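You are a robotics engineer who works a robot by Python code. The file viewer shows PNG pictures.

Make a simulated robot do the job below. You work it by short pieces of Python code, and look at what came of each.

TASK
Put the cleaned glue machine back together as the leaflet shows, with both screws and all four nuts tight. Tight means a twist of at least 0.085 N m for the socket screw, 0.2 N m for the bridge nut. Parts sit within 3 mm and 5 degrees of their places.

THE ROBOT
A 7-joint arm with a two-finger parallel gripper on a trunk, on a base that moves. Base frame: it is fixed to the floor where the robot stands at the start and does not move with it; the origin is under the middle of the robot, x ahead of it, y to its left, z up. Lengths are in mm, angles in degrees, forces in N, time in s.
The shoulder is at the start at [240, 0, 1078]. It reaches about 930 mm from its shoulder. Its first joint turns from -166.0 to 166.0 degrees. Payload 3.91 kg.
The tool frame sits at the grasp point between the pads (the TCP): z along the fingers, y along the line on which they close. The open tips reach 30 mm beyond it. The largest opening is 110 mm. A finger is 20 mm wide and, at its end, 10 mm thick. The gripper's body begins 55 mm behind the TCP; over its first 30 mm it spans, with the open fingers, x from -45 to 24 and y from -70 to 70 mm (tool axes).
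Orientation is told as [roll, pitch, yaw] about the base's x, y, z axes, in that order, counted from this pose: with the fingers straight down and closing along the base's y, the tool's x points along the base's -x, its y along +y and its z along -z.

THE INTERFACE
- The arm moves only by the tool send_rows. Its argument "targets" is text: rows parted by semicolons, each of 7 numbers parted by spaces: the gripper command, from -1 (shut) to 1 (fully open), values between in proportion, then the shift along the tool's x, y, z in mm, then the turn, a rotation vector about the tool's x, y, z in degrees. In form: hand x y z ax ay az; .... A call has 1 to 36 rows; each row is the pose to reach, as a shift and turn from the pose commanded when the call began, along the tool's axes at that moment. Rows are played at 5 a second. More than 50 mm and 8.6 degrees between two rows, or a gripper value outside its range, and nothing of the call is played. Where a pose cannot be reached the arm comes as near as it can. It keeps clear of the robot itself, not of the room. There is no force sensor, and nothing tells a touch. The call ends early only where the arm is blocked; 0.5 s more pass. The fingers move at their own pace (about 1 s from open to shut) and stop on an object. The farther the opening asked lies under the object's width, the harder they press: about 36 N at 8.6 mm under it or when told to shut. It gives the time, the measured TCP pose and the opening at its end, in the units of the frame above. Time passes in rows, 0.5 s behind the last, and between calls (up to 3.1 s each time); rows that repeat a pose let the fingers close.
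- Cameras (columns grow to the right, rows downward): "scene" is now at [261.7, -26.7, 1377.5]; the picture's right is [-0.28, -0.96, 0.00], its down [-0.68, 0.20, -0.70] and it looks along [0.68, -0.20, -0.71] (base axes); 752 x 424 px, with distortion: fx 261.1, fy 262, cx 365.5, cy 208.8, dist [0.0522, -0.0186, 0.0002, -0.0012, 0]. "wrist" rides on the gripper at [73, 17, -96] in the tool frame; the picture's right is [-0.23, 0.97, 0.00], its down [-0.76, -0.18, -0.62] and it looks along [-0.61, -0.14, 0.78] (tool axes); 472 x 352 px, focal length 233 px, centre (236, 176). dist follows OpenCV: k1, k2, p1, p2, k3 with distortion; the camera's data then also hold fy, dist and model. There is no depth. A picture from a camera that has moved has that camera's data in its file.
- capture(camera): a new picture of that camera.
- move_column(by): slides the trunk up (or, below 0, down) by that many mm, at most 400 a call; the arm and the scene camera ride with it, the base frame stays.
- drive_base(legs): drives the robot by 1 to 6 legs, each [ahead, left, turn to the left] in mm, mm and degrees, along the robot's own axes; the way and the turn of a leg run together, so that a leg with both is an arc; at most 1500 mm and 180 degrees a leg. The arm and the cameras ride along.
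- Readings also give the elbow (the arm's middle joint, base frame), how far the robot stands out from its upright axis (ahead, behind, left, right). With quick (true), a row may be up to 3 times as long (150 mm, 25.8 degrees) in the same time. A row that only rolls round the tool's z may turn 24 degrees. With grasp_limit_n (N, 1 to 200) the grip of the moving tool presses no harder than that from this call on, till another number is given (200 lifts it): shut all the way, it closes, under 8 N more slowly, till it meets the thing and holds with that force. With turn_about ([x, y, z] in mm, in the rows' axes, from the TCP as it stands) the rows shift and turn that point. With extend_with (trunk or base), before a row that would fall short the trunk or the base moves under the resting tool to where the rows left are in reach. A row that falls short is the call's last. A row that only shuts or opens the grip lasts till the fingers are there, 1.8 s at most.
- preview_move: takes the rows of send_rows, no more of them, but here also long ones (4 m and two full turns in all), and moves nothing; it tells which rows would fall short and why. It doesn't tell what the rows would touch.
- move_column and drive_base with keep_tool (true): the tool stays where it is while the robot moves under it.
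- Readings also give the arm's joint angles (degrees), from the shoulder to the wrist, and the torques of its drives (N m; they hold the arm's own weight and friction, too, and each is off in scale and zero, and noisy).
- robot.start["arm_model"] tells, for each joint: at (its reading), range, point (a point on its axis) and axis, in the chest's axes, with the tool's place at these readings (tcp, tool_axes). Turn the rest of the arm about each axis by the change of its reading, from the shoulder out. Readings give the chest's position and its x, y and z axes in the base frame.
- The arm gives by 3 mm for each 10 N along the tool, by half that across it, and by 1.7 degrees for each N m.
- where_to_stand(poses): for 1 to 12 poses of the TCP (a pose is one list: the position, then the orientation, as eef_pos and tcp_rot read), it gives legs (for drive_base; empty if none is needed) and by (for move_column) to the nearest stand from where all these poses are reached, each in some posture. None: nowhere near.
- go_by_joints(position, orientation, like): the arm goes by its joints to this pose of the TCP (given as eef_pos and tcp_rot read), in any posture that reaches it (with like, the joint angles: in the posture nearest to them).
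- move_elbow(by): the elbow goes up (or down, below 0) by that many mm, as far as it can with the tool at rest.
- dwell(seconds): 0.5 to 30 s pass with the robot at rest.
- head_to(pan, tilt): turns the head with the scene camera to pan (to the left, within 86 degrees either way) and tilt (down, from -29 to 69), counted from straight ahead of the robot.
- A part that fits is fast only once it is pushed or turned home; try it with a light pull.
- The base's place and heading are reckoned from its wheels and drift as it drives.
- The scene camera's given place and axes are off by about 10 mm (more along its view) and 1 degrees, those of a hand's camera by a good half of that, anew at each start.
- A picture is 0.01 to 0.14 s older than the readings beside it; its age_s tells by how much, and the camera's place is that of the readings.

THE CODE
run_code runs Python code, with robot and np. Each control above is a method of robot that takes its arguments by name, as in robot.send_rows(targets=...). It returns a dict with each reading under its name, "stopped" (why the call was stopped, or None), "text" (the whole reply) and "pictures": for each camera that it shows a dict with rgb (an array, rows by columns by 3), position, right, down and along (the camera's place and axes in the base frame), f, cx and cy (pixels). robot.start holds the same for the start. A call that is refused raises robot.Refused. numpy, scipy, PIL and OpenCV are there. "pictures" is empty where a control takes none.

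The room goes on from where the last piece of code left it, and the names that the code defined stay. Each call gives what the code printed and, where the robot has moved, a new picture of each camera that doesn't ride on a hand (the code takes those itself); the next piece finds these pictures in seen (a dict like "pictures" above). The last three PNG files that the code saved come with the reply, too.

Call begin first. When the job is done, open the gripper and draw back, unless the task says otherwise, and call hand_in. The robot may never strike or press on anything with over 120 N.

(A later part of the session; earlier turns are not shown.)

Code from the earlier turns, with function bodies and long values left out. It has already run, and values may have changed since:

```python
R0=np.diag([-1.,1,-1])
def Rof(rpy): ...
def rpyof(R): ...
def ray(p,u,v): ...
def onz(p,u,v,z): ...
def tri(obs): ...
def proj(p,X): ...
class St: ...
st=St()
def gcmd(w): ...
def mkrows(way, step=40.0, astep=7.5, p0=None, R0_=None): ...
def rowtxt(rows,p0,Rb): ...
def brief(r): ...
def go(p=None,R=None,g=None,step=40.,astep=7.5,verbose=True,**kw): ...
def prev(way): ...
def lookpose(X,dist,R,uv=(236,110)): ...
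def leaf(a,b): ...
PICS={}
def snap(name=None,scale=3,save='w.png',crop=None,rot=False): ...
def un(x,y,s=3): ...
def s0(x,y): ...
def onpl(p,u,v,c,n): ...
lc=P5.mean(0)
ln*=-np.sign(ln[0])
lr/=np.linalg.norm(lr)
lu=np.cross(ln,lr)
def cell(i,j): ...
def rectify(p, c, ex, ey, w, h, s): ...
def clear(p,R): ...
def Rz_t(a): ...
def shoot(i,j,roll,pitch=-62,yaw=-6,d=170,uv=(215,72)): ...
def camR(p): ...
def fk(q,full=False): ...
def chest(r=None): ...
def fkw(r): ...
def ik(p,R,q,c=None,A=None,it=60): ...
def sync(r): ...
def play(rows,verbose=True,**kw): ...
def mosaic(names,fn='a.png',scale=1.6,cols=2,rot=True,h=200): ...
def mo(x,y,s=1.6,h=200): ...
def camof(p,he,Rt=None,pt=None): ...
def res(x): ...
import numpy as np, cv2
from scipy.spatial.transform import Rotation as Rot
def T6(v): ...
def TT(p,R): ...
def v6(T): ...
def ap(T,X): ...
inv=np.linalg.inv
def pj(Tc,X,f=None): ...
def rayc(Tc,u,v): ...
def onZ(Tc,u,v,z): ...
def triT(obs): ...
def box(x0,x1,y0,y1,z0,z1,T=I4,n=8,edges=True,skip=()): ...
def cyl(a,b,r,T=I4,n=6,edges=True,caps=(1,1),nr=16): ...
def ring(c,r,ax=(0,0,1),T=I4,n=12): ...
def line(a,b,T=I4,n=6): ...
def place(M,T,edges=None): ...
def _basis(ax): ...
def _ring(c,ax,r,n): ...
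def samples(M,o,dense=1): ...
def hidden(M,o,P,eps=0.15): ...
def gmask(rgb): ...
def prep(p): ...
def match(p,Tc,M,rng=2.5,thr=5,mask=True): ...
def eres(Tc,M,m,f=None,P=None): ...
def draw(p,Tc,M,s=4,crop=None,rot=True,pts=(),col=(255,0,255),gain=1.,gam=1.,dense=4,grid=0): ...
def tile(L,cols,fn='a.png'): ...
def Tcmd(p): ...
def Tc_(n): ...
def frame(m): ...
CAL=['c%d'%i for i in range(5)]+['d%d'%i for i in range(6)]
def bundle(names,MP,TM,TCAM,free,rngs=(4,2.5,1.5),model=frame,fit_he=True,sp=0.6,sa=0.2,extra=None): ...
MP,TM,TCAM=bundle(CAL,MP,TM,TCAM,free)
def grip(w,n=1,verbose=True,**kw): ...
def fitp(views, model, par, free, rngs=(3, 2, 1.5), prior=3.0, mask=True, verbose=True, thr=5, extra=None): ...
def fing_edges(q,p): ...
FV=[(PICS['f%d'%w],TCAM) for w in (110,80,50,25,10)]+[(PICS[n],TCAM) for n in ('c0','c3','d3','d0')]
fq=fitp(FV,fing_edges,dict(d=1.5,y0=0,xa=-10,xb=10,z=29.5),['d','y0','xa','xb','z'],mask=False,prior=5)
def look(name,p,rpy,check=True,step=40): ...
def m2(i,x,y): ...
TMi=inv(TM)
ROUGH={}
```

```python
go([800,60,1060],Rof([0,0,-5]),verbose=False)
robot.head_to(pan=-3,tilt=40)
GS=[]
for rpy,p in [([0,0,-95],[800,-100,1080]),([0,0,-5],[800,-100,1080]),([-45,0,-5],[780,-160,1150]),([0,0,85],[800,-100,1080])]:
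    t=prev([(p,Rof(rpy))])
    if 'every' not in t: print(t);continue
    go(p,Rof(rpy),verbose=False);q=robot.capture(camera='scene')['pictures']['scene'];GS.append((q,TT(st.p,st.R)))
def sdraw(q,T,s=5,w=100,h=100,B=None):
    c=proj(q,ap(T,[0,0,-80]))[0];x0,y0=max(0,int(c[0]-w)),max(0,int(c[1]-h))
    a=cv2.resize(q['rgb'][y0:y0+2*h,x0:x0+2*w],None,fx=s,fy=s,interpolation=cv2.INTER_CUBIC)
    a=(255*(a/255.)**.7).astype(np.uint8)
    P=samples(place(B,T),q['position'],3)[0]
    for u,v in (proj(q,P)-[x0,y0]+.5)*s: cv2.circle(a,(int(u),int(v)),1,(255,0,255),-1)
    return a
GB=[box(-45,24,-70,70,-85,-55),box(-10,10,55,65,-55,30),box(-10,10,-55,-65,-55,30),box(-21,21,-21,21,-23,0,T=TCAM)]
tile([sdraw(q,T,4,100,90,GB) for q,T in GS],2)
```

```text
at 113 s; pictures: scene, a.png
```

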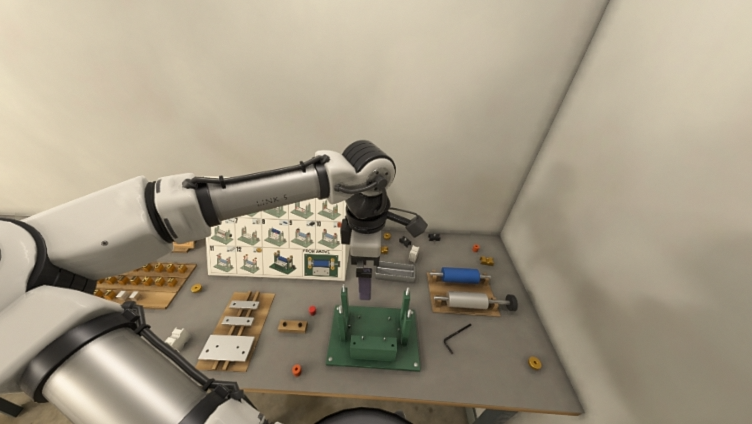

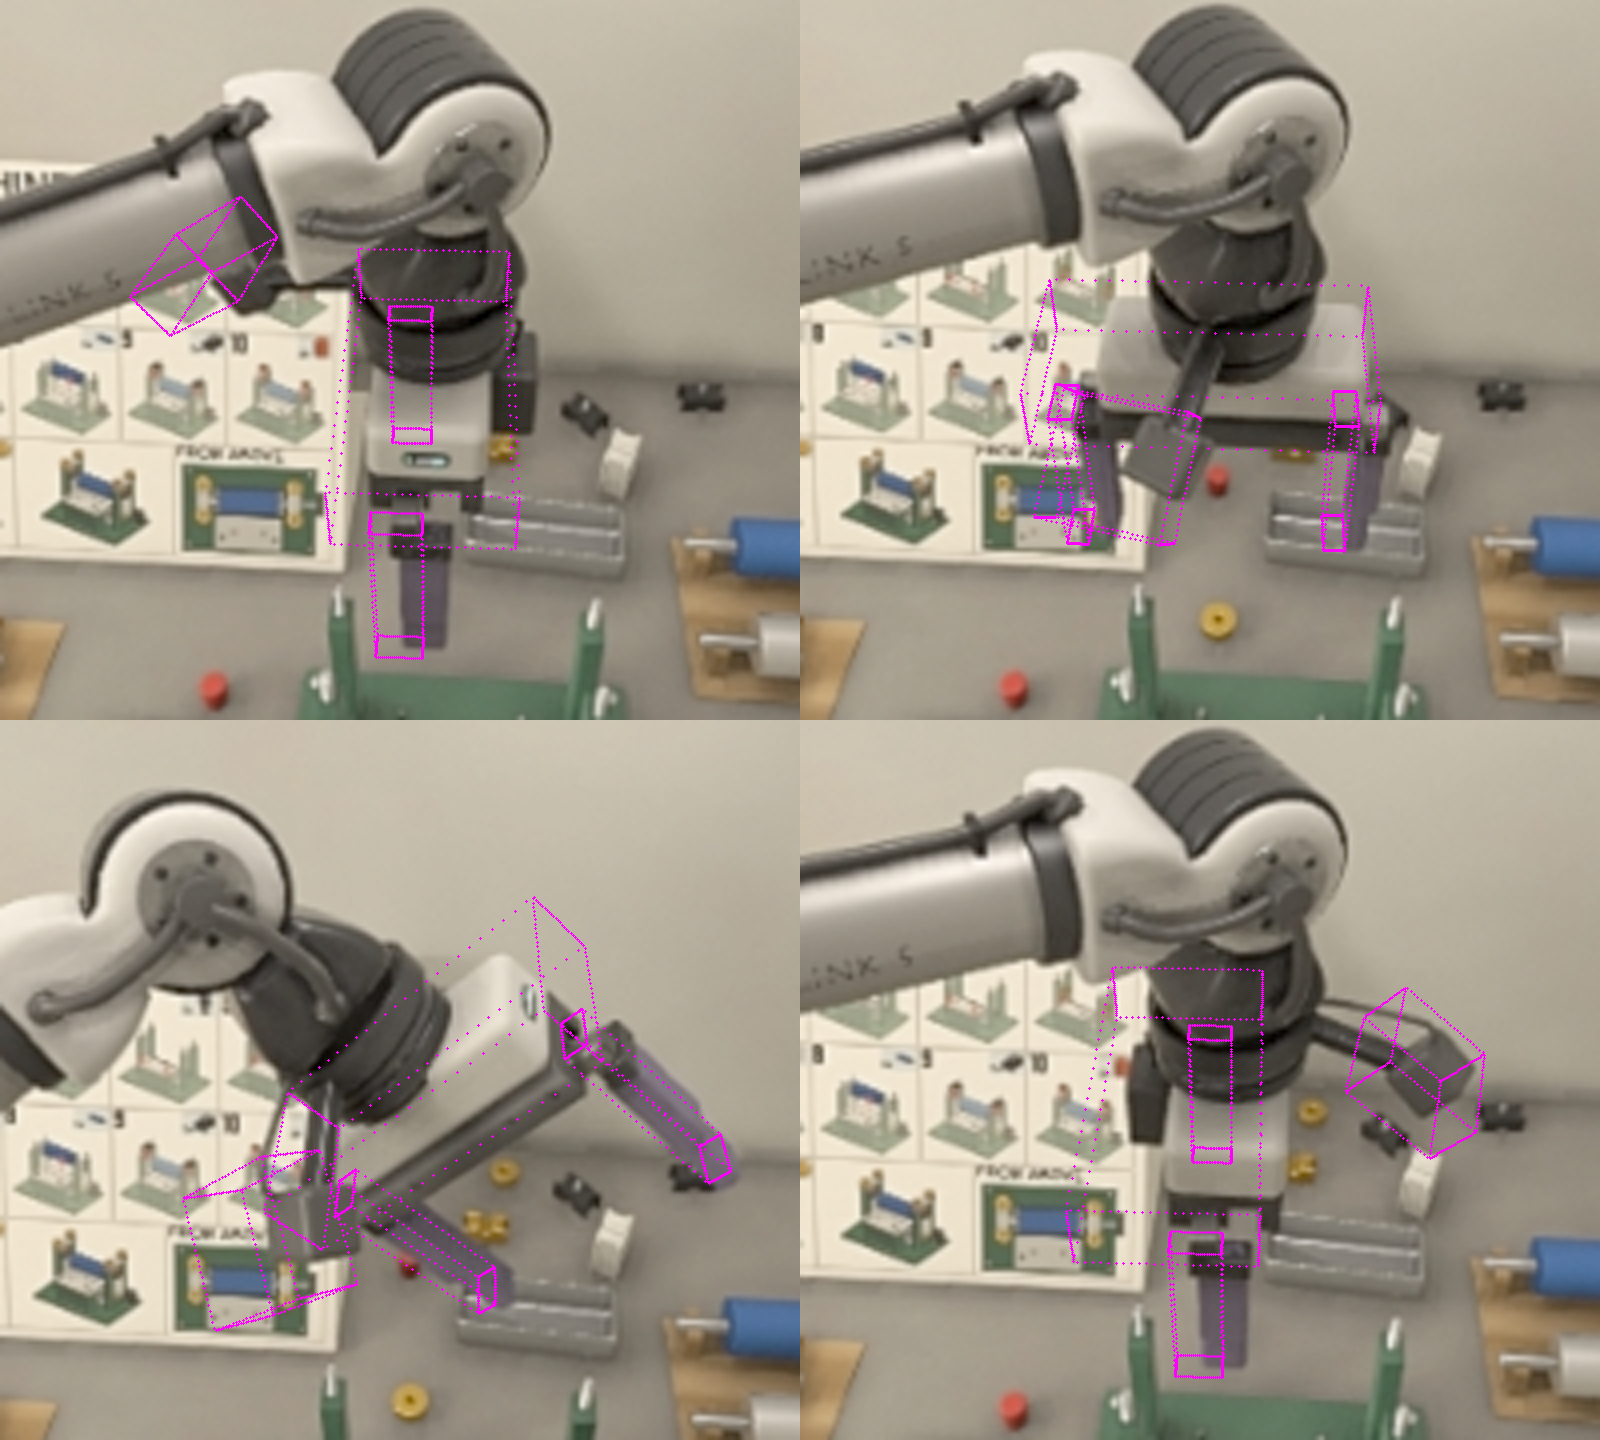

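```python
def hit(T,u,v,n,c):
    o,d=rayc(T,u,v);return o+d*(c-o[n])/d[n]
print('rail edge',[hit(TCAM,*un(*a),2,-55) for a in [(222,472),(1290,305),(700,395)]])
print('rail top',[hit(TCAM,*un(*a),0,22) for a in [(75,290),(1398,135)]])
print('carrier',[hit(TCAM,*un(*a),0,14) for a in [(87,425),(155,495),(1310,265),(1262,335)]])
f0=PICS['f25']
def u3(x,y): return (380-(x%840)/3-.5,215-(y%405)/3-.5)
print('finger outline w=25',[hit(TCAM,*u3(*a),0,10) for a in [(1192,672),(1180,610),(1157,606),(1112,430),(1405,635),(1424,573),(1462,560),(1510,410)]])
def sdf(M,P):
    D=np.full(len(P),1e9);I=np.zeros(len(P),int)
    for i,m in enumerate(M):
        Q=(P-m['T'][:3,3])@m['T'][:3,:3]
        if m['k']=='box':
            q=np.maximum(m['lo']-Q,Q-m['hi'])
        elif m['k']=='cyl':
            L=np.linalg.norm(m['b']-m['a']);ax=(m['b']-m['a'])/L;z=(Q-m['a'])@ax;r=np.linalg.norm(Q-m['a']-z[:,None]*ax,axis=1);q=np.stack([r-m['r'],np.maximum(-z,z-L)],1)
        else: continue
        d=np.linalg.norm(np.maximum(q,0),axis=1)+np.minimum(q.max(1),0);I[d<D]=i;D=np.minimum(D,d)
    return D,I
def surf(m,h=3.):
    if m['k']=='box':
        g=[np.linspace(a,b,max(2,int((b-a)/h)+1)) for a,b in zip(m['lo'],m['hi'])];G=np.stack(np.meshgrid(*g,indexing='ij'),-1).reshape(-1,3)
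        G=G[((G==m['lo'])|(G==m['hi'])).any(1)]
    else:
        L=np.linalg.norm(m['b']-m['a']);ax=(m['b']-m['a'])/L
        G=np.vstack([_ring(m['a']+ax*z,ax,m['r'],max(8,int(6.3*m['r']/h)))[0] for z in np.linspace(0,L,max(2,int(L/h)+1))]+[_ring(c,ax,r,max(8,int(6.3*r/h)))[0] for c in (m['a'],m['b']) for r in np.arange(.5,m['r'],h)])
    return ap(m['T'],G)
GPARTS={'body':surf(box(-24,24,-70,70,-125,-55)),'conn':surf(box(-45,-24,-28,28,-130,-58)),'cam':surf(box(-17,17,-17,17,-28,8,T=TCAM)),'brk':surf(cyl((30,8,-150),(80,22,-118),9)),'wrist':surf(cyl((0,0,-125),(0,0,-165),42),5),'j6':surf(cyl((0,0,-165),(0,0,-255),65),6)}
_F=np.vstack([surf(box(-10,10,0,10,8,30),2),surf(box(-10,10,0,15,-20,8)),surf(box(-10,10,0,19,-42,-20)),surf(box(-14,14,0,18,-55,-42))])
def gparts(w):
    return dict(GPARTS,fL=_F+[0,w/2,0],fR=(_F+[0,w/2,0])*[1,-1,1])
def named(n,M): return [dict(m,name=n) for m in M if m['k'] in('box','cyl')]
studs=[cyl((sx*MP['px'],sy*MP['py'],120),(sx*MP['px'],sy*MP['py'],147),3) for sx in(1,-1) for sy in(1,-1)]
LEAFT=TMi@TT(lc,np.array([lr,lu,ln]).T)
ENV={'frame':named('frame',frame(dict(MP,hx=11,hy=7))),'studs':named('stud',studs),'table':named('table',[box(-138,378,-443,1500,-40,-8.3)]),
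 'walls':named('wallB',[box(378,500,-500,1500,-50,900)])+named('wallR',[box(-800,400,-600,-443,-50,900)]),'leaf':named('leaflet',[box(-260,185,-235,95,-25,12,T=LEAFT),box(150,335,68,500,-9,0),box(200,335,75,490,0,150)])}
def clearance(Tm,w,skip=(),show=True):
    M=[m for k,v in ENV.items() if k not in skip for m in v];out=[]
    for k,P in gparts(w).items():
        D,I=sdf(M,ap(Tm,P));j=D.argmin();out.append((round(float(D[j]),1),k,M[I[j]]['name']))
    out.sort()
    if show: print('clear',out[:4])
    return out
def Rm(yaw=0,tilt=0,roll=0):
    # machine-frame tool orientation; tilt>0 leans the body toward the camera side (camera sinks)
    return Rot.from_euler('z',yaw,degrees=True).as_matrix()@Rot.from_euler('xy',[roll,-tilt],degrees=True).as_matrix()@R0
def tipT(tip,R): return TT(np.array(tip,float)-R@[0,0,30.],R)
def cur(): return inv(TM)@TT(st.p,st.R)
def tipof(T): return ap(T,[0,0,30.])
def gom(Tm,w=None,step=40.,astep=7.5,verbose=False,chk=True,skip=(),minc=2.,**kw):
    Ts=Tm if isinstance(Tm,list) else [Tm];g=st.g if w is None else gcmd(w)
    way=[((TM@T)[:3,3],(TM@T)[:3,:3],g) for T in Ts];rows=mkrows(way,step,astep)
    if chk:
        ww=max(st.last['opening'],(g+1)*55)
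        for p,R,_ in mkrows(way,15,8):
            c=clearance(inv(TM)@TT(p,R),ww,skip,False)
            if c[0][0]<minc: raise RuntimeError('clearance %s at tip %s'%(c[:3],tipof(inv(TM)@TT(p,R))))
        if len(rows)>2:
            t=robot.preview_move(targets=rowtxt([(p,R,g) for p,R,g in way],st.p,st.R))['text']
            if 'every' not in t: raise RuntimeError(t)
    return play(rows,verbose,**kw)
def FM(): return frame(MP)+EXTRA
EXTRA=[]
def register(p,M=None,rngs=(3,2,1.5),sp=0.7,sa=0.2,verbose=True,occ=()):
    # refine tool pose (machine frame) of picture p against the fixed model
    M=(M or FM())+list(occ);T0=inv(TM)@Tcmd(p);x=np.zeros(6);pr=np.array([1/sp]*3+[1/sa]*3)
    for rng in rngs:
        m=match(p,T0@T6(x)@TCAM,M,rng)
        f=lambda x:eres(T0@T6(x)@TCAM,M,m)/.45
        for it in range(3):
            r0=f(x);J=np.stack([(f(x+.01*e)-r0)/.01 for e in np.eye(6)],1);w=1/(1+(r0/1.2)**2)
            H=J.T@(J*w[:,None])+np.diag(pr**2);x=x-np.linalg.solve(H,J.T@(w*r0)+pr**2*x)
    p['Tm']=T0@T6(x);p['dl']=x
    if verbose: print('reg n',len(r0),'med %.2f'%(np.median(np.abs(r0))*.45 if len(r0) else 0),'dtip',tipof(p['Tm'])-tipof(T0),'drot',T0[:3,:3]@x[3:],'sd',np.sqrt(np.diag(inv(H)))[:3])
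    return p['Tm']
def TmOf(p): return p['Tm'] if 'Tm' in p else inv(TM)@Tcmd(p)
def Cm(n):
    p=PICS[n] if isinstance(n,str) else n
    return TmOf(p)@TCAM
def shot(name,wait=.5):
    if wait: st.last=robot.dwell(seconds=wait)
    return snap(name,save=None)
print(ap(LEAFT,[[-260,-235,0],[185,-235,0],[185,95,0]]))
for n in CAL: register(PICS[n])
clearance(cur(),110);
```

```text
rail edge [array([ 21.52,  55.5 , -55.  ]), array([ 21.18, -59.55, -55.  ]), array([ 21.05,  10.08, -55.  ])]
rail top [array([ 22.  ,  55.23, -74.25]), array([ 22.  , -55.96, -74.13])]
carrier [array([ 14.  ,  68.  , -56.66]), array([ 14.  ,  67.89, -46.52]), array([ 14.  , -68.82, -54.56]), array([ 14.  , -69.46, -44.09])]
finger outline w=25 [array([10.  , 23.21, 24.89]), array([10.  , 23.1 ,  1.26]), array([10.  , 26.72, -1.38]), array([ 10.  ,  26.82, -42.41]), array([ 10.  , -21.88,  28.11]), array([ 10.  , -21.97,   4.86]), array([ 10.  , -29.04,   2.93]), array([ 10.  , -27.9 , -34.36])]
[[136.45 511.44 -32.09]
 [131.6   66.47 -31.06]
 [291.13  65.39 257.81]]
reg n 317 med 0.20 dtip [-0.85  0.86  0.53] drot [-0.04 -0.06 -0.15] sd [0.15 0.17 0.16]
reg n 270 med 0.20 dtip [0.19 0.61 0.43] drot [-0.22  0.08 -0.01] sd [0.14 0.17 0.2 ]
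reg n 314 med 0.18 dtip [0.08 0.7  1.3 ] drot [-0.09 -0.09  0.01] sd [0.17 0.18 0.18]
reg n 360 med 0.19 dtip [-0.3  -0.23  0.61] drot [0.03 0.04 0.1 ] sd [0.15 0.17 0.17]
reg n 415 med 0.19 dtip [0.24 0.23 0.07] drot [-0.02  0.14  0.03] sd [0.15 0.13 0.16]
reg n 437 med 0.28 dtip [-0.04 -0.97  0.03] drot [ 0.23 -0.03 -0.03] sd [0.11 0.13 0.16]
reg n 413 med 0.15 dtip [-0.29 -0.16  0.18] drot [-0.2   0.08 -0.04] sd [0.16 0.14 0.16]
reg n 390 med 0.17 dtip [ 0.06 -0.26  1.06] drot [0.06 0.03 0.02] sd [0.17 0.17 0.16]
reg n 341 med 0.18 dtip [ 0.11 -0.21  0.22] drot [ 0.07 -0.06  0.17] sd [0.12 0.16 0.14]
reg n 407 med 0.21 dtip [-0.15  1.17  0.76] drot [ 0.01  0.07 -0.1 ] sd [0.18 0.16 0.19]
reg n 431 med 0.23 dtip [-0.03 -0.19  1.11] drot [ 0.03 -0.12 -0.06] sd [0.14 0.16 0.15]
clear [(106.7, 'fR', 'stud'), (108.3, 'fL', 'stud'), (181.8, 'body', 'stud'), (182.7, 'conn', 'stud')]
at 113 s; pictures: none, as the robot has not moved
```

```python
GPARTS['body']=np.vstack([surf(box(-24,24,-67,67,-125,-74)),surf(box(-22,22,-58,58,-74,-55))])
_F=np.vstack([surf(box(-10,10,0,10,4,30),2),surf(box(-10,10,0,15.5,-42,4)),surf(box(-14,14,0,15,-57,-42))])
V={'e0':([0,0,175],Rm(-90)),'e1':([-20,10,60],Rm(-90)),'e2':([-20,-10,60],Rm(90))}
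V={'e0':([-15,0,165],Rm(-90)),'e1':([0,60,165],Rm(-90)),'e2':([0,-70,165],Rm(-90)),'e3':([-20,0,165],Rm(0)),'e4':([10,75,160],Rm(0)),'e5':([10,-75,160],Rm(0)),'e6':([-20,0,165],Rm(90)),'e7':([0,-75,160],Rm(90)),'e8':([0,75,160],Rm(90))}
order=['e6','e7','e8','e4','e3','e5','e2','e0','e1']
for n in order:
    gom(tipT(*V[n]));shot(n)
mosaic(order[:8],scale=2,h=210)
```

```text
at 130 s; pictures: scene, a.png
```

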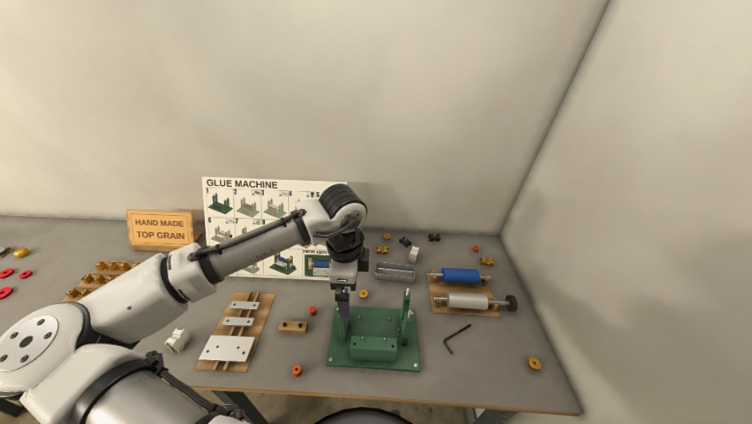

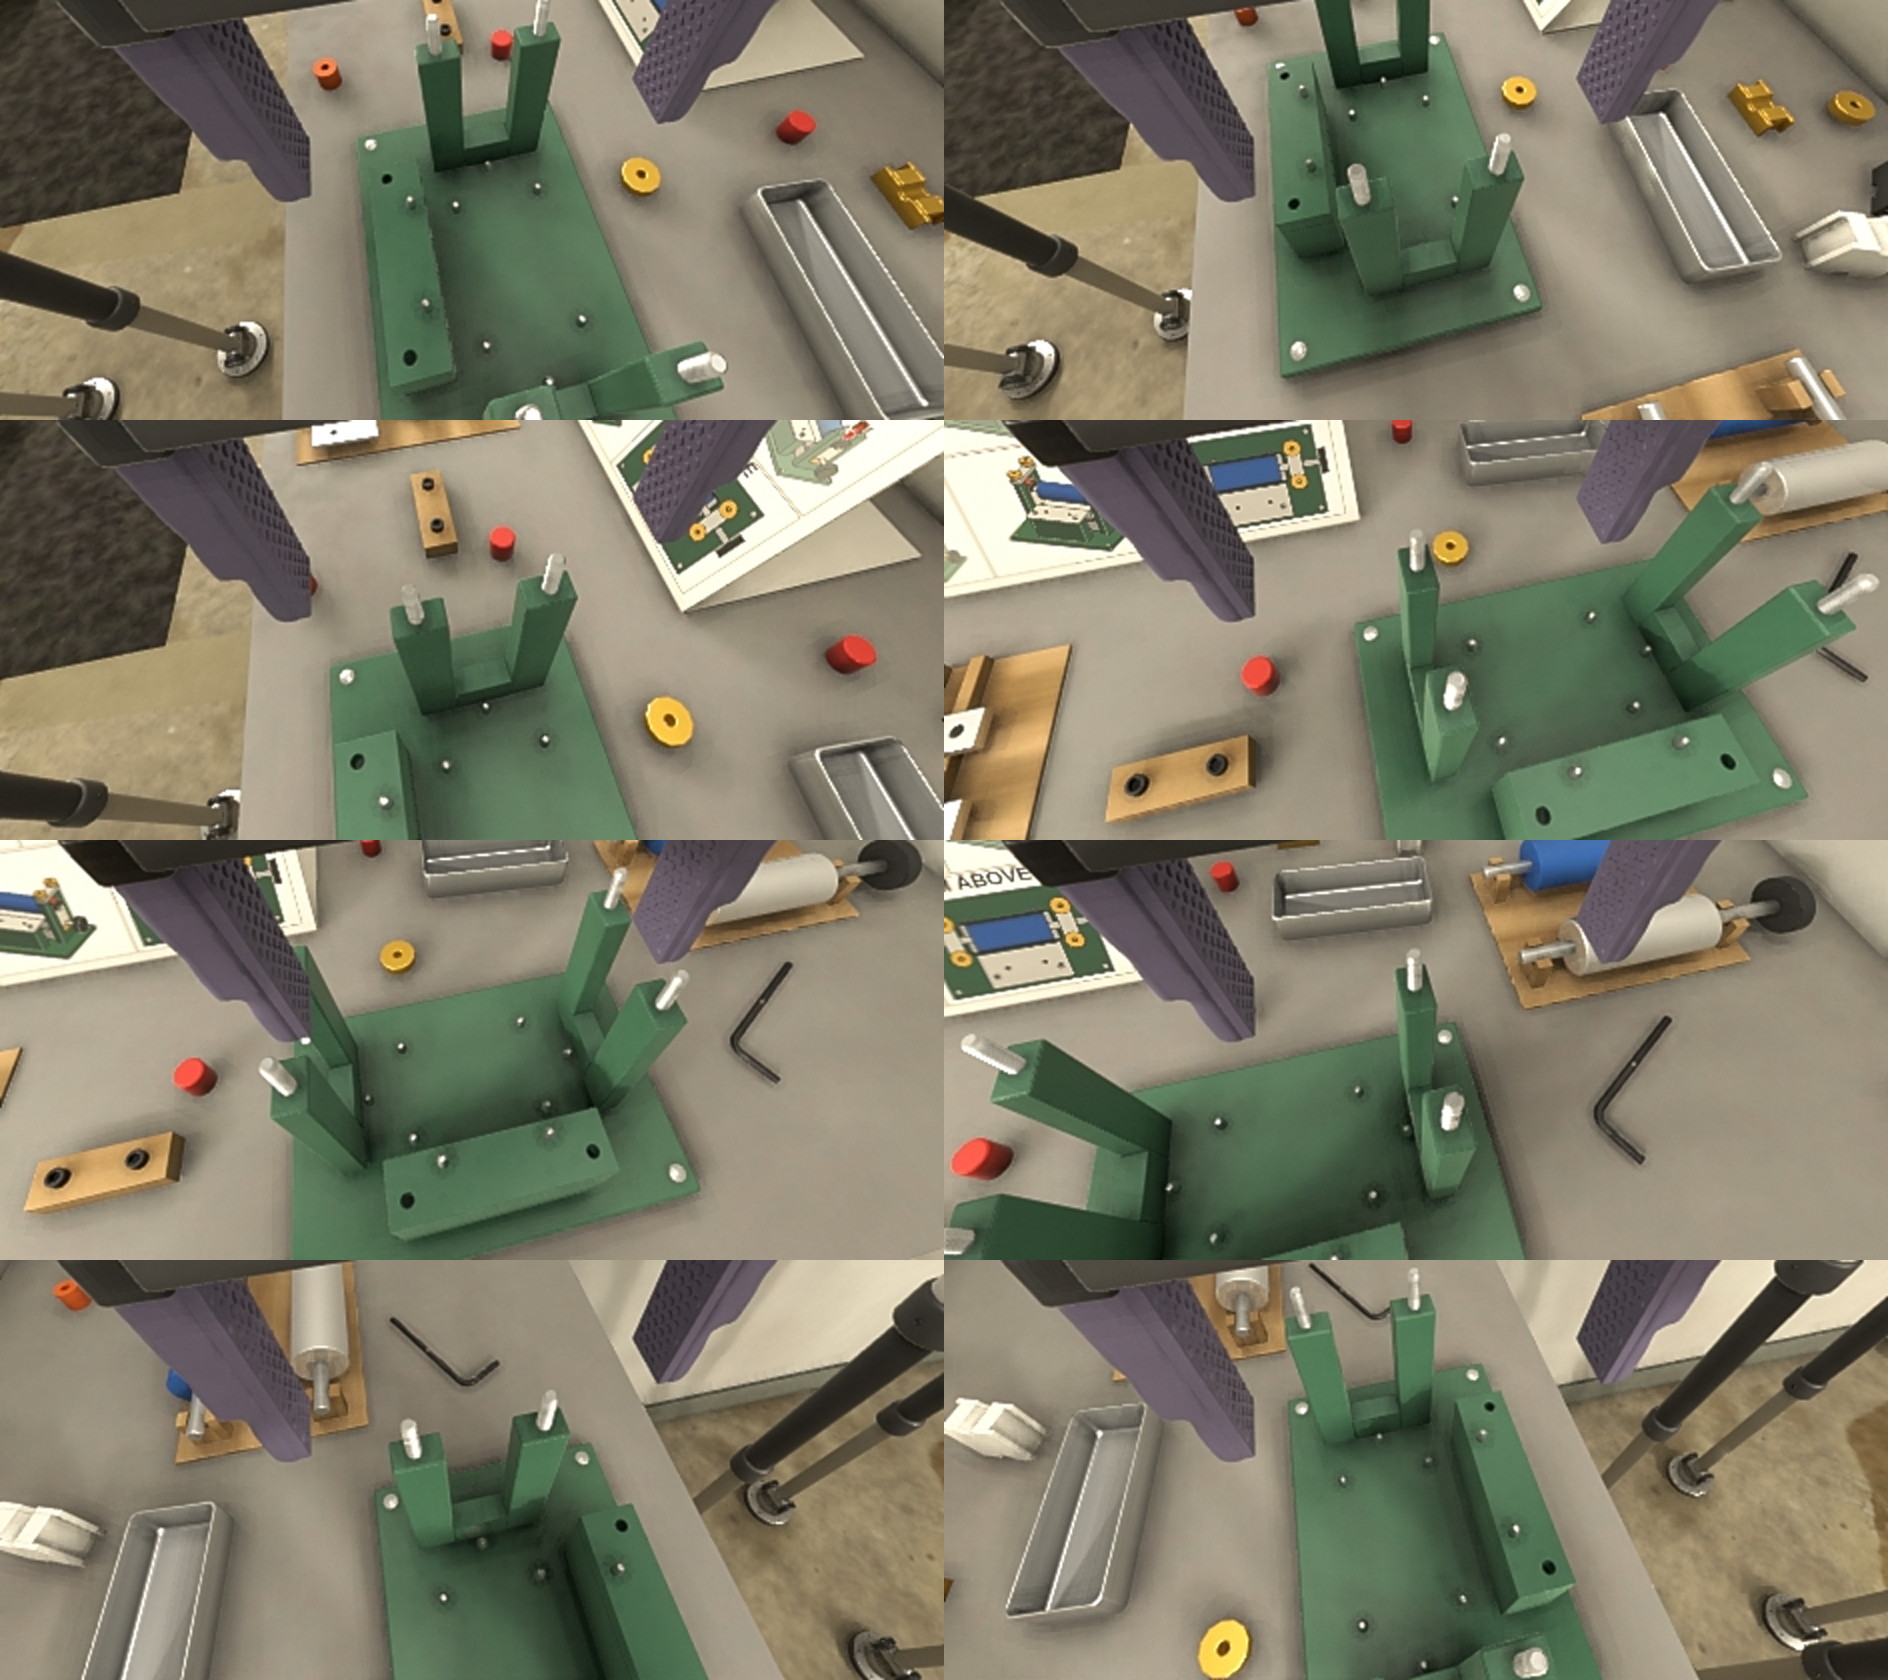

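```python
MP['sx']=26.8;MP['sy2']=75.4
def frame(m):
    M=[box(m['bx0'],m['bx1'],-m['by'],m['by'],-8,0,n=16,skip=('z0',)),box(m['kx0'],m['kx1'],-m['ky'],m['ky'],0,m['zb'],n=10,skip=('z0',))]
    for sy in(1,-1):
        for sx in(1,-1):
            x,y=sx*m['px'],sy*m['py'];a,b=sx*m['sx'],sy*m['sy2']
            M+=[box(x-m['hx'],x+m['hx'],y-m['hy'],y+m['hy'],0,m['zt'],n=8,skip=('z0',)),cyl((a,b,m['zt']),(a,b,m['zt']+21),m['sr'],caps=(0,0),n=6)]
        M+=[box(-m['px']+m['hx'],m['px']-m['hx'],sy*m['py']-m['sy'],sy*m['py']+m['sy'],0,m['zs'],n=5,skip=('z0',)),ring((m['holex'],sy*m['holey'],m['zb']),m['holer'])]
        M+=[ring((m['boltx0'],sy*m['bolty'],1),m['boltr']),ring((m['boltx1'],sy*m['bolty'],1),m['boltr'])]
    return M
CAL2=CAL+order
for n in CAL2: PICS[n]['dl']=np.zeros(6);PICS[n].pop('Tm',None)
MP,TM,TCAM=bundle(CAL2,MP,TM,TCAM,list(MP),rngs=(3,2,1.5),model=frame,fit_he=False)
TMi=inv(TM)
for n in CAL2: PICS[n]['Tm']=TMi@PICS[n]['T']
print(np.std([tipof(PICS[n]['Tm'])-tipof(TMi@Tcmd(PICS[n])) for n in CAL2],0))
def mm(n,x,y): return (Cm(n),472-(x%944)/2-.5,210-(y%420)/2-.5)
for k,o in {'pinBL':[('e6',537,187),('e7',1425,99),('e8',544,740),('e4',1472,643),('e3',401,1047),('e5',1219,1122),('e0',1363,1625)],
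'pinBR':[('e6',581,319),('e7',1454,201),('e4',1591,615),('e3',520,1021),('e5',1359,1091),('e2',444,1597),('e0',1343,1479)],
'pinFL':[('e6',455,205),('e7',1352,113),('e8',445,764),('e4',1501,741),('e3',413,1138),('e5',1214,1238),('e0',1463,1598)],
'pinFR':[('e6',486,344),('e4',1636,705),('e3',547,1104),('e5',1373,1195),('e2',541,1573),('e0',1429,1460)],
'pinL':[('e6',488,165),('e7',1383,80),('e8',485,706),('e3',369,1100),('e5',1170,1187)],
'pinR':[('e6',549,381),('e4',1647,650),('e3',568,1052),('e2',482,1543),('e0',1379,1436)],
'dowL':[('e6',409,201),('e7',1302,91),('e8',384,801),('e4',1577,771),('e3',442,1161),('e0',1515,1529)],
'dowR':[('e6',425,303),('e7',1309,164),('e4',1682,741),('e3',550,1131),('e2',619,1568),('e0',1483,1435)],
'studBR':[('e6',718,363),('e7',1503,140),('e4',1767,467),('e3',622,874),('e5',1413,955),('e2',408,1425),('e0',1297,1292)],
}.items(): print(k,*triT([mm(*a) for a in o]))
def zoom(n,X,r=25,s=10,M=None,**kw):
    p=PICS[n] if isinstance(n,str) else n
    u,v=pj(Cm(p),np.array(X,float));rx,ry=(r,r) if np.isscalar(r) else r
    return draw(p,Cm(p),M,s,(u-rx,v-ry,u+rx,v+ry),**kw)
tile([zoom('e6',[26,-75,135],25,9),zoom('e5',[26,75,135],25,9),zoom('e4',[-26,-75,135],25,9),zoom('e8',[26,75,130],25,9),zoom('e8',[-58,35,60],25,9),zoom('e4',[-58,-35,60],25,9),zoom('e2',[-58,-35,60],25,9),zoom('e5',[25,40,0],25,9)],4)
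```

```text
3 7292 med 0.20751725522080527
2 7187 med 0.18707742693043297
1.5 7092 med 0.17880166961715369
TM [ 802.16 -119.55  810.05    0.08   -0.15   -4.71] [0.21 0.2  0.43 0.04 0.05 0.04]
cam [  74.55   21.36 -102.41] [-0.23  0.14 -0.33] [0. 0. 0. 0. 0. 0.]
{'bx0': -87.33, 'bx1': 59.89, 'by': 108.99, 'px': 26.06, 'py': 74.88, 'hx': 10.54, 'hy': 6.4, 'zt': 119.56, 'zs': 25.34, 'sy': 6.66, 'kx0': -73.61, 'kx1': -45.97, 'ky': 51.77, 'zb': 57.83, 'holex': -63.79, 'holey': 42.96, 'holer': 2.77, 'sr': 2.99, 'boltx0': -76.85, 'boltx1': 49.99, 'bolty': 99.87, 'boltr': 4.19, 'sx': 26.89, 'sy2': 75.04}
[0.42 0.52 0.38]
pinBL [27.18 39.89  6.97] [0.16, 0.32, 0.35, 0.57, 0.2, 0.45, 0.08]
pinBR [ 27.19 -40.     6.22] [0.57, 0.92, 0.99, 0.73, 0.73, 0.3, 0.37]
pinFL [-27.59  40.34   6.86] [0.35, 0.39, 0.57, 0.45, 0.06, 0.1, 0.55]
pinFR [-27.6  -39.49   8.52] [0.05, 0.27, 0.26, 0.44, 0.09, 0.6]
pinL [-0.39 63.29  7.32] [0.66, 0.52, 0.45, 0.92, 0.56]
pinR [  0.15 -62.8    7.01] [0.04, 0.47, 0.07, 0.76, 0.79]
dowL [-53.13  25.    63.72] [0.59, 0.69, 0.35, 0.77, 0.49, 0.14]
dowR [-52.91 -24.75  64.05] [0.77, 0.61, 0.5, 0.86, 0.26, 0.57]
studBR [ 26.75 -74.89 142.87] [0.66, 0.51, 0.44, 0.41, 0.61, 0.12, 0.3]
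at 130 s; pictures: a.png
```

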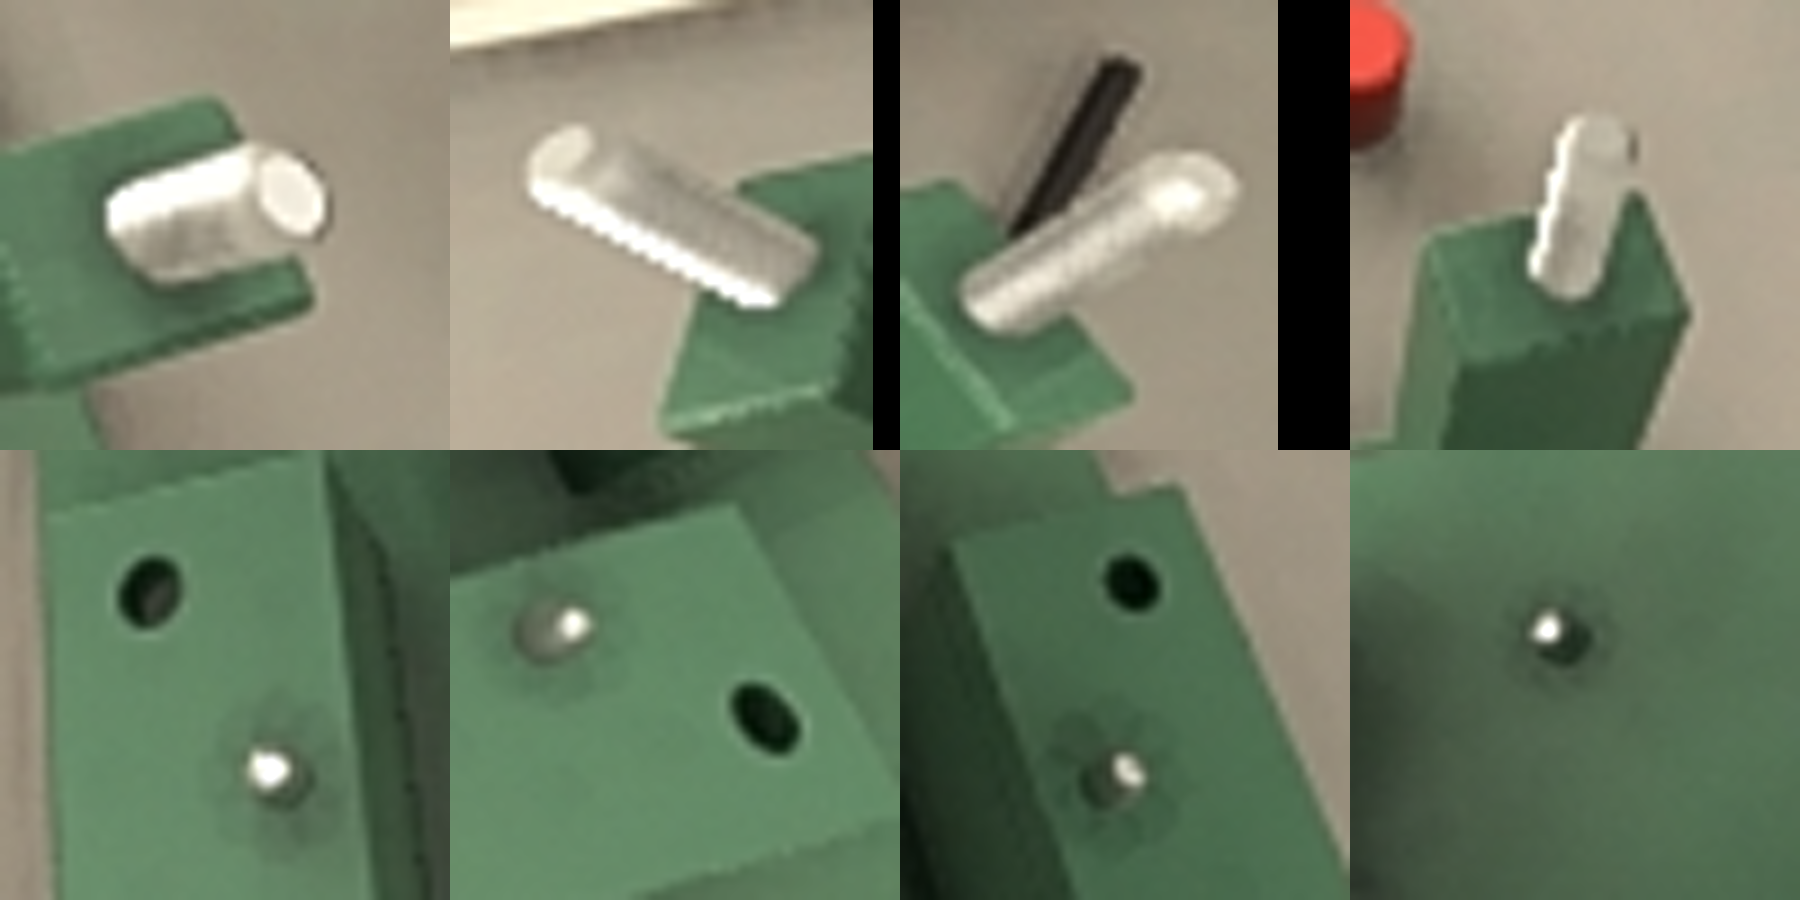

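```python
studs=[cyl((sx*27,sy*75,120),(sx*27,sy*75,144),3) for sx in(1,-1) for sy in(1,-1)]
ENV['frame']=named('frame',frame(dict(MP,hx=11,hy=7,zt=120)));ENV['studs']=named('stud',studs);ENV['table']=named('table',[box(-138,378,-443,1500,-40,-9)])
for tilt in (0,-5,-10,-15,-20,-25):
    print(tilt,[(Yg,clearance(tipT([0,Yg,13],Rm(90,tilt)),53,('table',),False)[0][:2]) for Yg in (-30,-20,-10,0,10,15,20,25)],[ (Yg,[c for c in clearance(tipT([0,Yg,13],Rm(90,tilt)),53,('table',),False) if c[1][0]!='f'][0][0]) for Yg in (-30,-20,-10,0,10,15,20,25)])
gom(tipT([60,-40,175],Rm(0)))
gom(tipT([165,-70,110],Rm(0)));shot('t0')
gom(tipT([172,-70,100],Rm(90)));shot('t1')
tile([zoom(n,[172,-60,10],(110,80),4,grid=20) for n in('t0','t1')],2)
```

```text
0 [(-30, (4.0, 'fL')), (-20, (2.4, 'cam')), (-10, (-2.0, 'cam')), (0, (-2.1, 'cam')), (10, (-1.4, 'cam')), (15, (-2.3, 'cam')), (20, (-1.2, 'cam')), (25, (-2.1, 'conn'))] [(-30, 8.5), (-20, 2.4), (-10, -2.0), (0, -2.1), (10, -1.4), (15, -2.3), (20, -1.2), (25, -2.1)]
-5 [(-30, (4.0, 'fL')), (-20, (0.2, 'cam')), (-10, (-1.8, 'cam')), (0, (-1.6, 'cam')), (10, (3.4, 'conn')), (15, (-1.5, 'conn')), (20, (-5.9, 'conn')), (25, (-6.9, 'conn'))] [(-30, 5.3), (-20, 0.2), (-10, -1.8), (0, -1.6), (10, 3.4), (15, -1.5), (20, -5.9), (25, -6.9)]
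-10 [(-30, (3.1, 'cam')), (-20, (-0.3, 'cam')), (-10, (0.2, 'cam')), (0, (3.3, 'conn')), (10, (-5.4, 'conn')), (15, (-6.9, 'conn')), (20, (-6.9, 'conn')), (25, (-7.0, 'conn'))] [(-30, 3.1), (-20, -0.3), (-10, 0.2), (0, 3.3), (10, -5.4), (15, -6.9), (20, -6.9), (25, -7.0)]
-15 [(-30, (2.1, 'cam')), (-20, (3.4, 'cam')), (-10, (0.5, 'conn')), (0, (-5.4, 'conn')), (10, (-7.0, 'conn')), (15, (-7.0, 'conn')), (20, (-7.0, 'conn')), (25, (-7.0, 'conn'))] [(-30, 2.1), (-20, 3.4), (-10, 0.5), (0, -5.4), (10, -7.0), (15, -7.0), (20, -7.0), (25, -7.0)]
-20 [(-30, (4.0, 'fL')), (-20, (-1.7, 'conn')), (-10, (-5.9, 'conn')), (0, (-6.9, 'conn')), (10, (-6.9, 'conn')), (15, (-7.0, 'conn')), (20, (-6.8, 'conn')), (25, (-6.9, 'body'))] [(-30, 6.2), (-20, -1.7), (-10, -5.9), (0, -6.9), (10, -6.9), (15, -7.0), (20, -6.8), (25, -6.9)]
-25 [(-30, (-1.9, 'conn')), (-20, (-6.6, 'conn')), (-10, (-6.8, 'conn')), (0, (-7.0, 'conn')), (10, (-6.6, 'conn')), (15, (-7.0, 'body')), (20, (-7.0, 'body')), (25, (-6.8, 'body'))] [(-30, -1.9), (-20, -6.6), (-10, -6.8), (0, -7.0), (10, -6.6), (15, -7.0), (20, -7.0), (25, -6.8)]
at 138 s; pictures: scene, a.png
```

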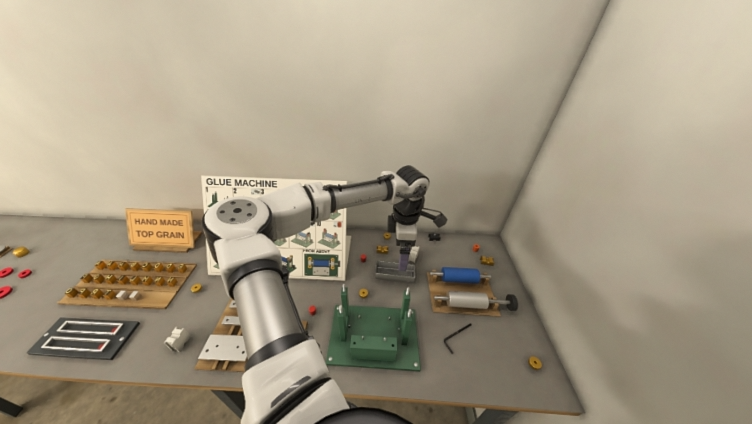

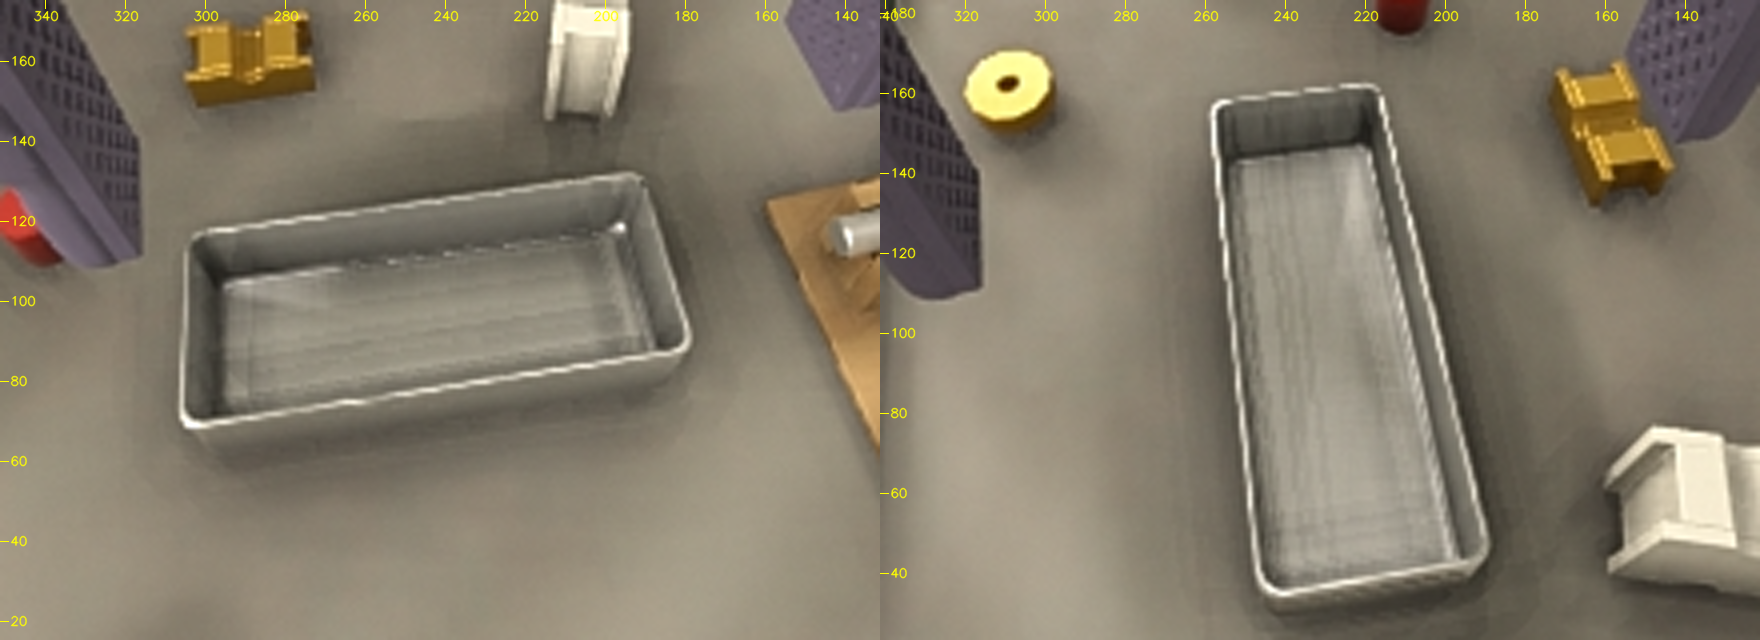

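```python
def Tq(q): return T6([q['x'],q['y'],q['z'],0,0,0])@T6([0,0,0,0,0,q['yaw']])@T6([0,0,0,q.get('rx',0),q.get('ry',0),0])
def tray_edges(q,p=None):
    T=Tq(q);M=[]
    for d in (-q['t']/2,q['t']/2):
        a,b,h=q['a']+d,q['b']+d,q['h']
        for s in(1,-1): M+=[line((s*a,-b+6,h),(s*a,b-6,h),T,24),line((-a+6,s*b,h),(a-6,s*b,h),T,10)]
    return M
A=triT([(Cm('t0'),193,132),(Cm('t1'),191,43)]);B=triT([(Cm('t0'),305,69),(Cm('t1'),257,158)]);C=triT([(Cm('t0'),179,88),(Cm('t1'),245,35)]);D_=triT([(Cm('t0'),303,116),(Cm('t1'),217,162)])
print(A,B,C,D_)
c=(A[0]+B[0]+C[0]+D_[0])/4;e=B[0]+D_[0]-A[0]-C[0]
tq=dict(x=c[0],y=c[1],z=-9,yaw=np.degrees(np.arctan2(-e[0],e[1])),a=22.5,b=58.5,h=c[2]+9,t=2.)
TV=[(PICS[n],Cm(n)) for n in('t0','t1','e7','e2','e0','d0','c4','c2')]
tq=fitp(TV,tray_edges,tq,['x','y','yaw','a','b','h'],rngs=(2,1.2,1,1))
tile([zoom(n,[172,-60,10],(80,70),4,tray_edges(tq),dense=1) for n in('t0','t1','e7','e2')],2)
```

```text
(array([ 194.15, -119.77,   16.96]), [1.65, 1.65]) (array([158.51,   1.27,  17.98]), [0.73, 0.73]) (array([ 148.68, -116.46,   16.96]), [0.13, 0.13]) (array([203.69,  -2.76,  17.37]), [0.27, 0.27])
n 964 med 0.20 x=175.44(0.03) y=-59.59(0.03) yaw=-4.56(0.03) a=23.24(0.02) b=58.21(0.03) h=28.78(0.06)
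at 138 s; pictures: a.png
```

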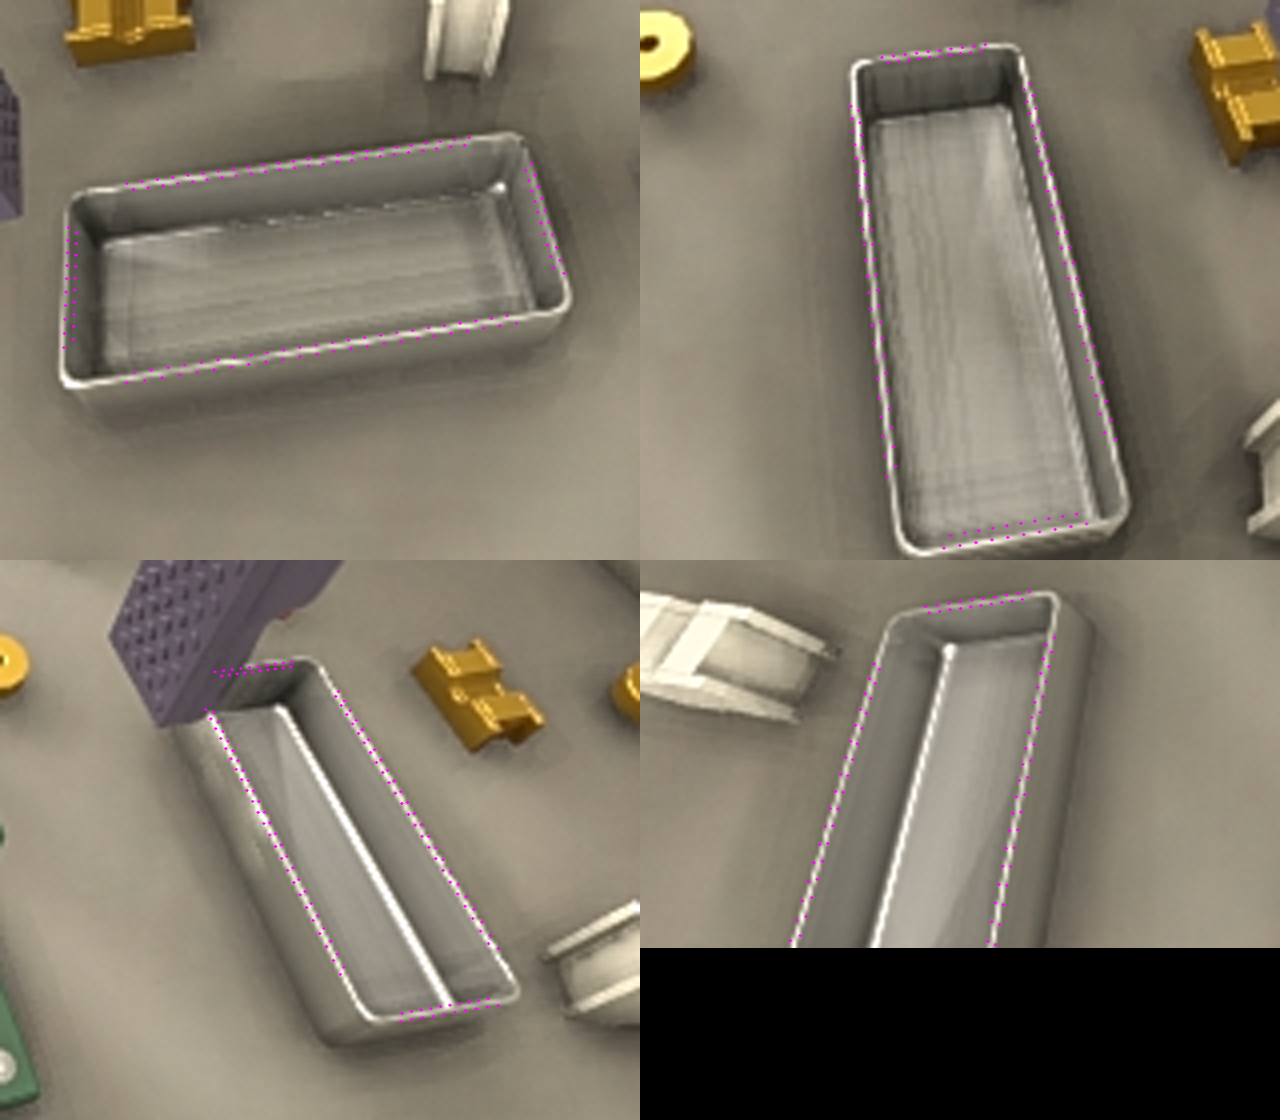

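```python
src=open('/workdir/runs/start0/vis.py').read()
src=src.replace("s=np.arange(-rng-.75,rng+.76,.25);G=0","s=np.arange(-rng-.75,rng+.76,.25);G=0;LU=0")
src=src.replace("        G=G+(v[:,4:]-v[:,:-4])**2\n","        G=G+(v[:,4:]-v[:,:-4])**2;LU=LU+v/3\n")
src=src.replace("G=np.sqrt(G/3);s=s[2:-2]\n","G=np.sqrt(G/3);s=s[2:-2]\n    rd=np.array([m.get('ridge',0) for m in M])[ID[ii]]\n    if rd.any(): G=np.where(rd[:,None]!=0,np.maximum(0,-8*rd[:,None]*(LU[:,4:]+LU[:,:-4]-2*LU[:,2:-2])/2),G)\n    pol=np.array([m.get('pol',0) for m in M])[ID[ii]]\n")
open('/workdir/runs/start0/vis.py','w').write(src);exec(src)
def tray_edges(q,p=None):
    T=Tq(q);M=[];a,b,h=q['a'],q['b'],q['h']
    for s in(1,-1): M+=[dict(line((s*a,-b+6,h),(s*a,b-6,h),T,24),ridge=1),dict(line((-a+6,s*b,h),(a-6,s*b,h),T,10),ridge=1)]
    return M
tq.update(b=59.3,h=27.5)
tq=fitp(TV,tray_edges,tq,['x','y','yaw','a','b','h'],rngs=(2.5,1.5,1))
tile([zoom(n,[172,-60,10],(80,70),4,tray_edges(tq),dense=1) for n in('t0','t1','e7','d0')],2)
```

```text
n 498 med 0.19 x=175.58(0.04) y=-58.78(0.04) yaw=-4.53(0.05) a=23.24(0.02) b=59.11(0.04) h=28.66(0.09)
at 138 s; pictures: a.png
```

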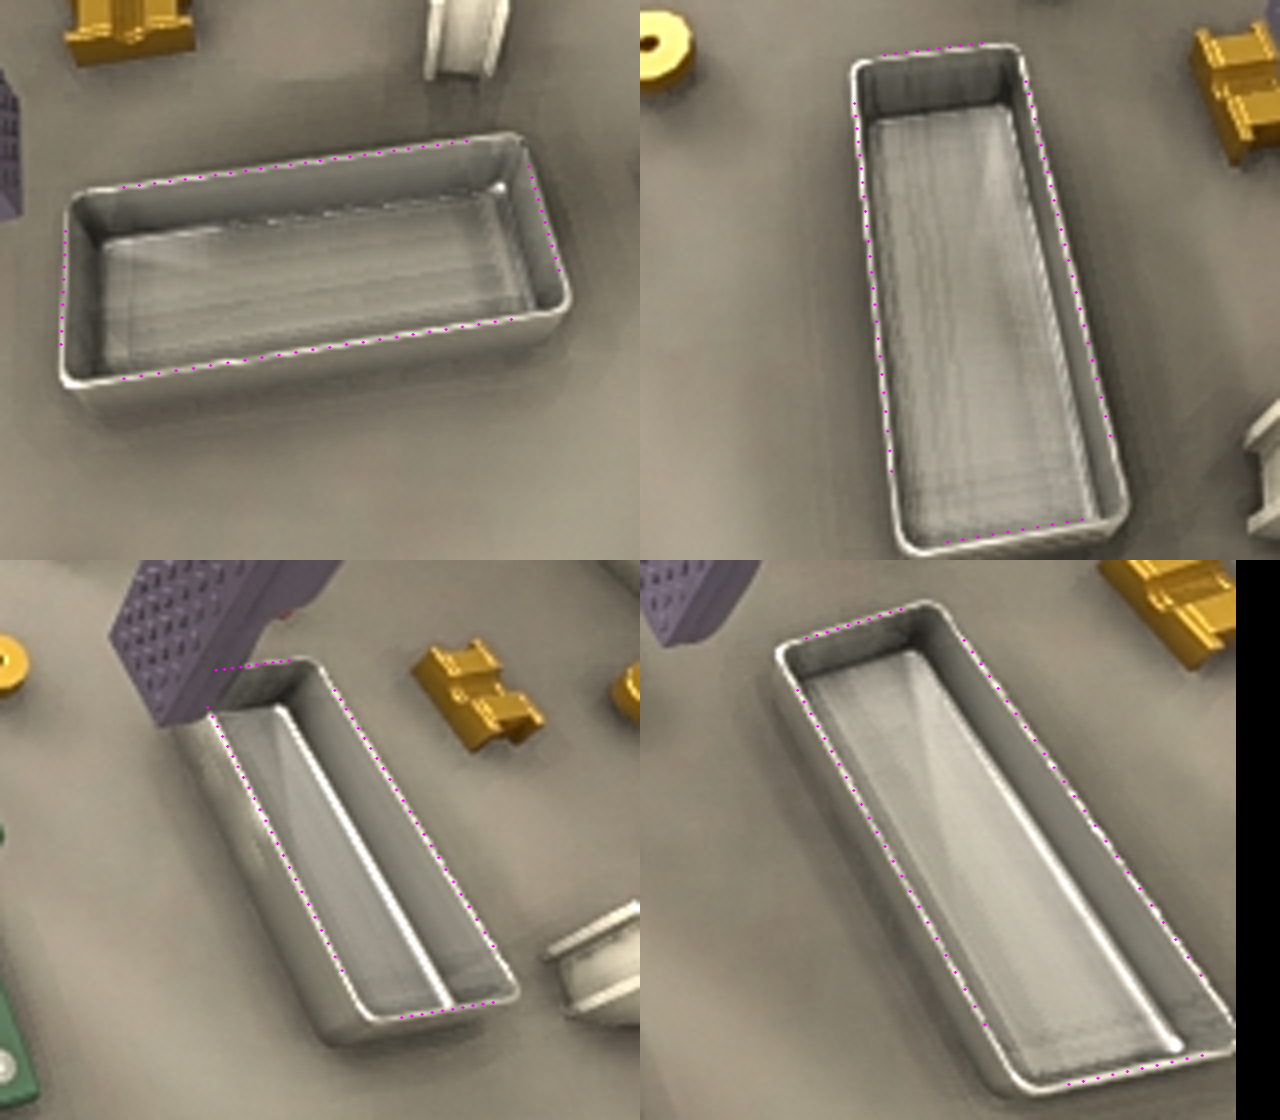

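```python
gom(tipT([100,-70,200],Rm(90)))
gom([tipT([0,0,230],Rm(0))])
gom([tipT([0,0,230],Rm(-90)),tipT([0,0,230],Rm(-180))])
GS2=[]
for R,tip in [(Rm(-180),[0,0,230]),(Rm(-180,-35),[30,0,280]),(Rm(-90,0,45),[60,0,290])]:
    try: gom(tipT(tip,R))
    except RuntimeError as e: print(e);continue
    q=robot.capture(camera='scene')['pictures']['scene'];GS2.append((q,TT(st.p,st.R)))
# align the head camera on the finger tips seen in the earlier views
def salign(q,du=6.2,dv=-2.3):
    q=dict(q);q['cx']+=du;q['cy']+=dv;return q
GB=[box(-24,24,-67,67,-110,-74),box(-10,10,55,65,-55,30),box(-10,10,-55,-65,-55,30),box(-45,-24,-15,15,-110,-75),box(-13,13,-13,13,-24,2,T=TCAM)]
tile([sdraw(salign(q),T,4,100,90,GB) for q,T in GS2+[GS[3]]],2)
```

```text
would fall short: row 1 (row 1: joint 4 at its end (1 is at the shoulder); short by 14.0 mm and 55.0 degrees; the last pose is in reach with the trunk moved by -50.0 mm; with extend_with the robot looks for a place from which the rows are in reach)
at 150 s; pictures: scene, a.png
```

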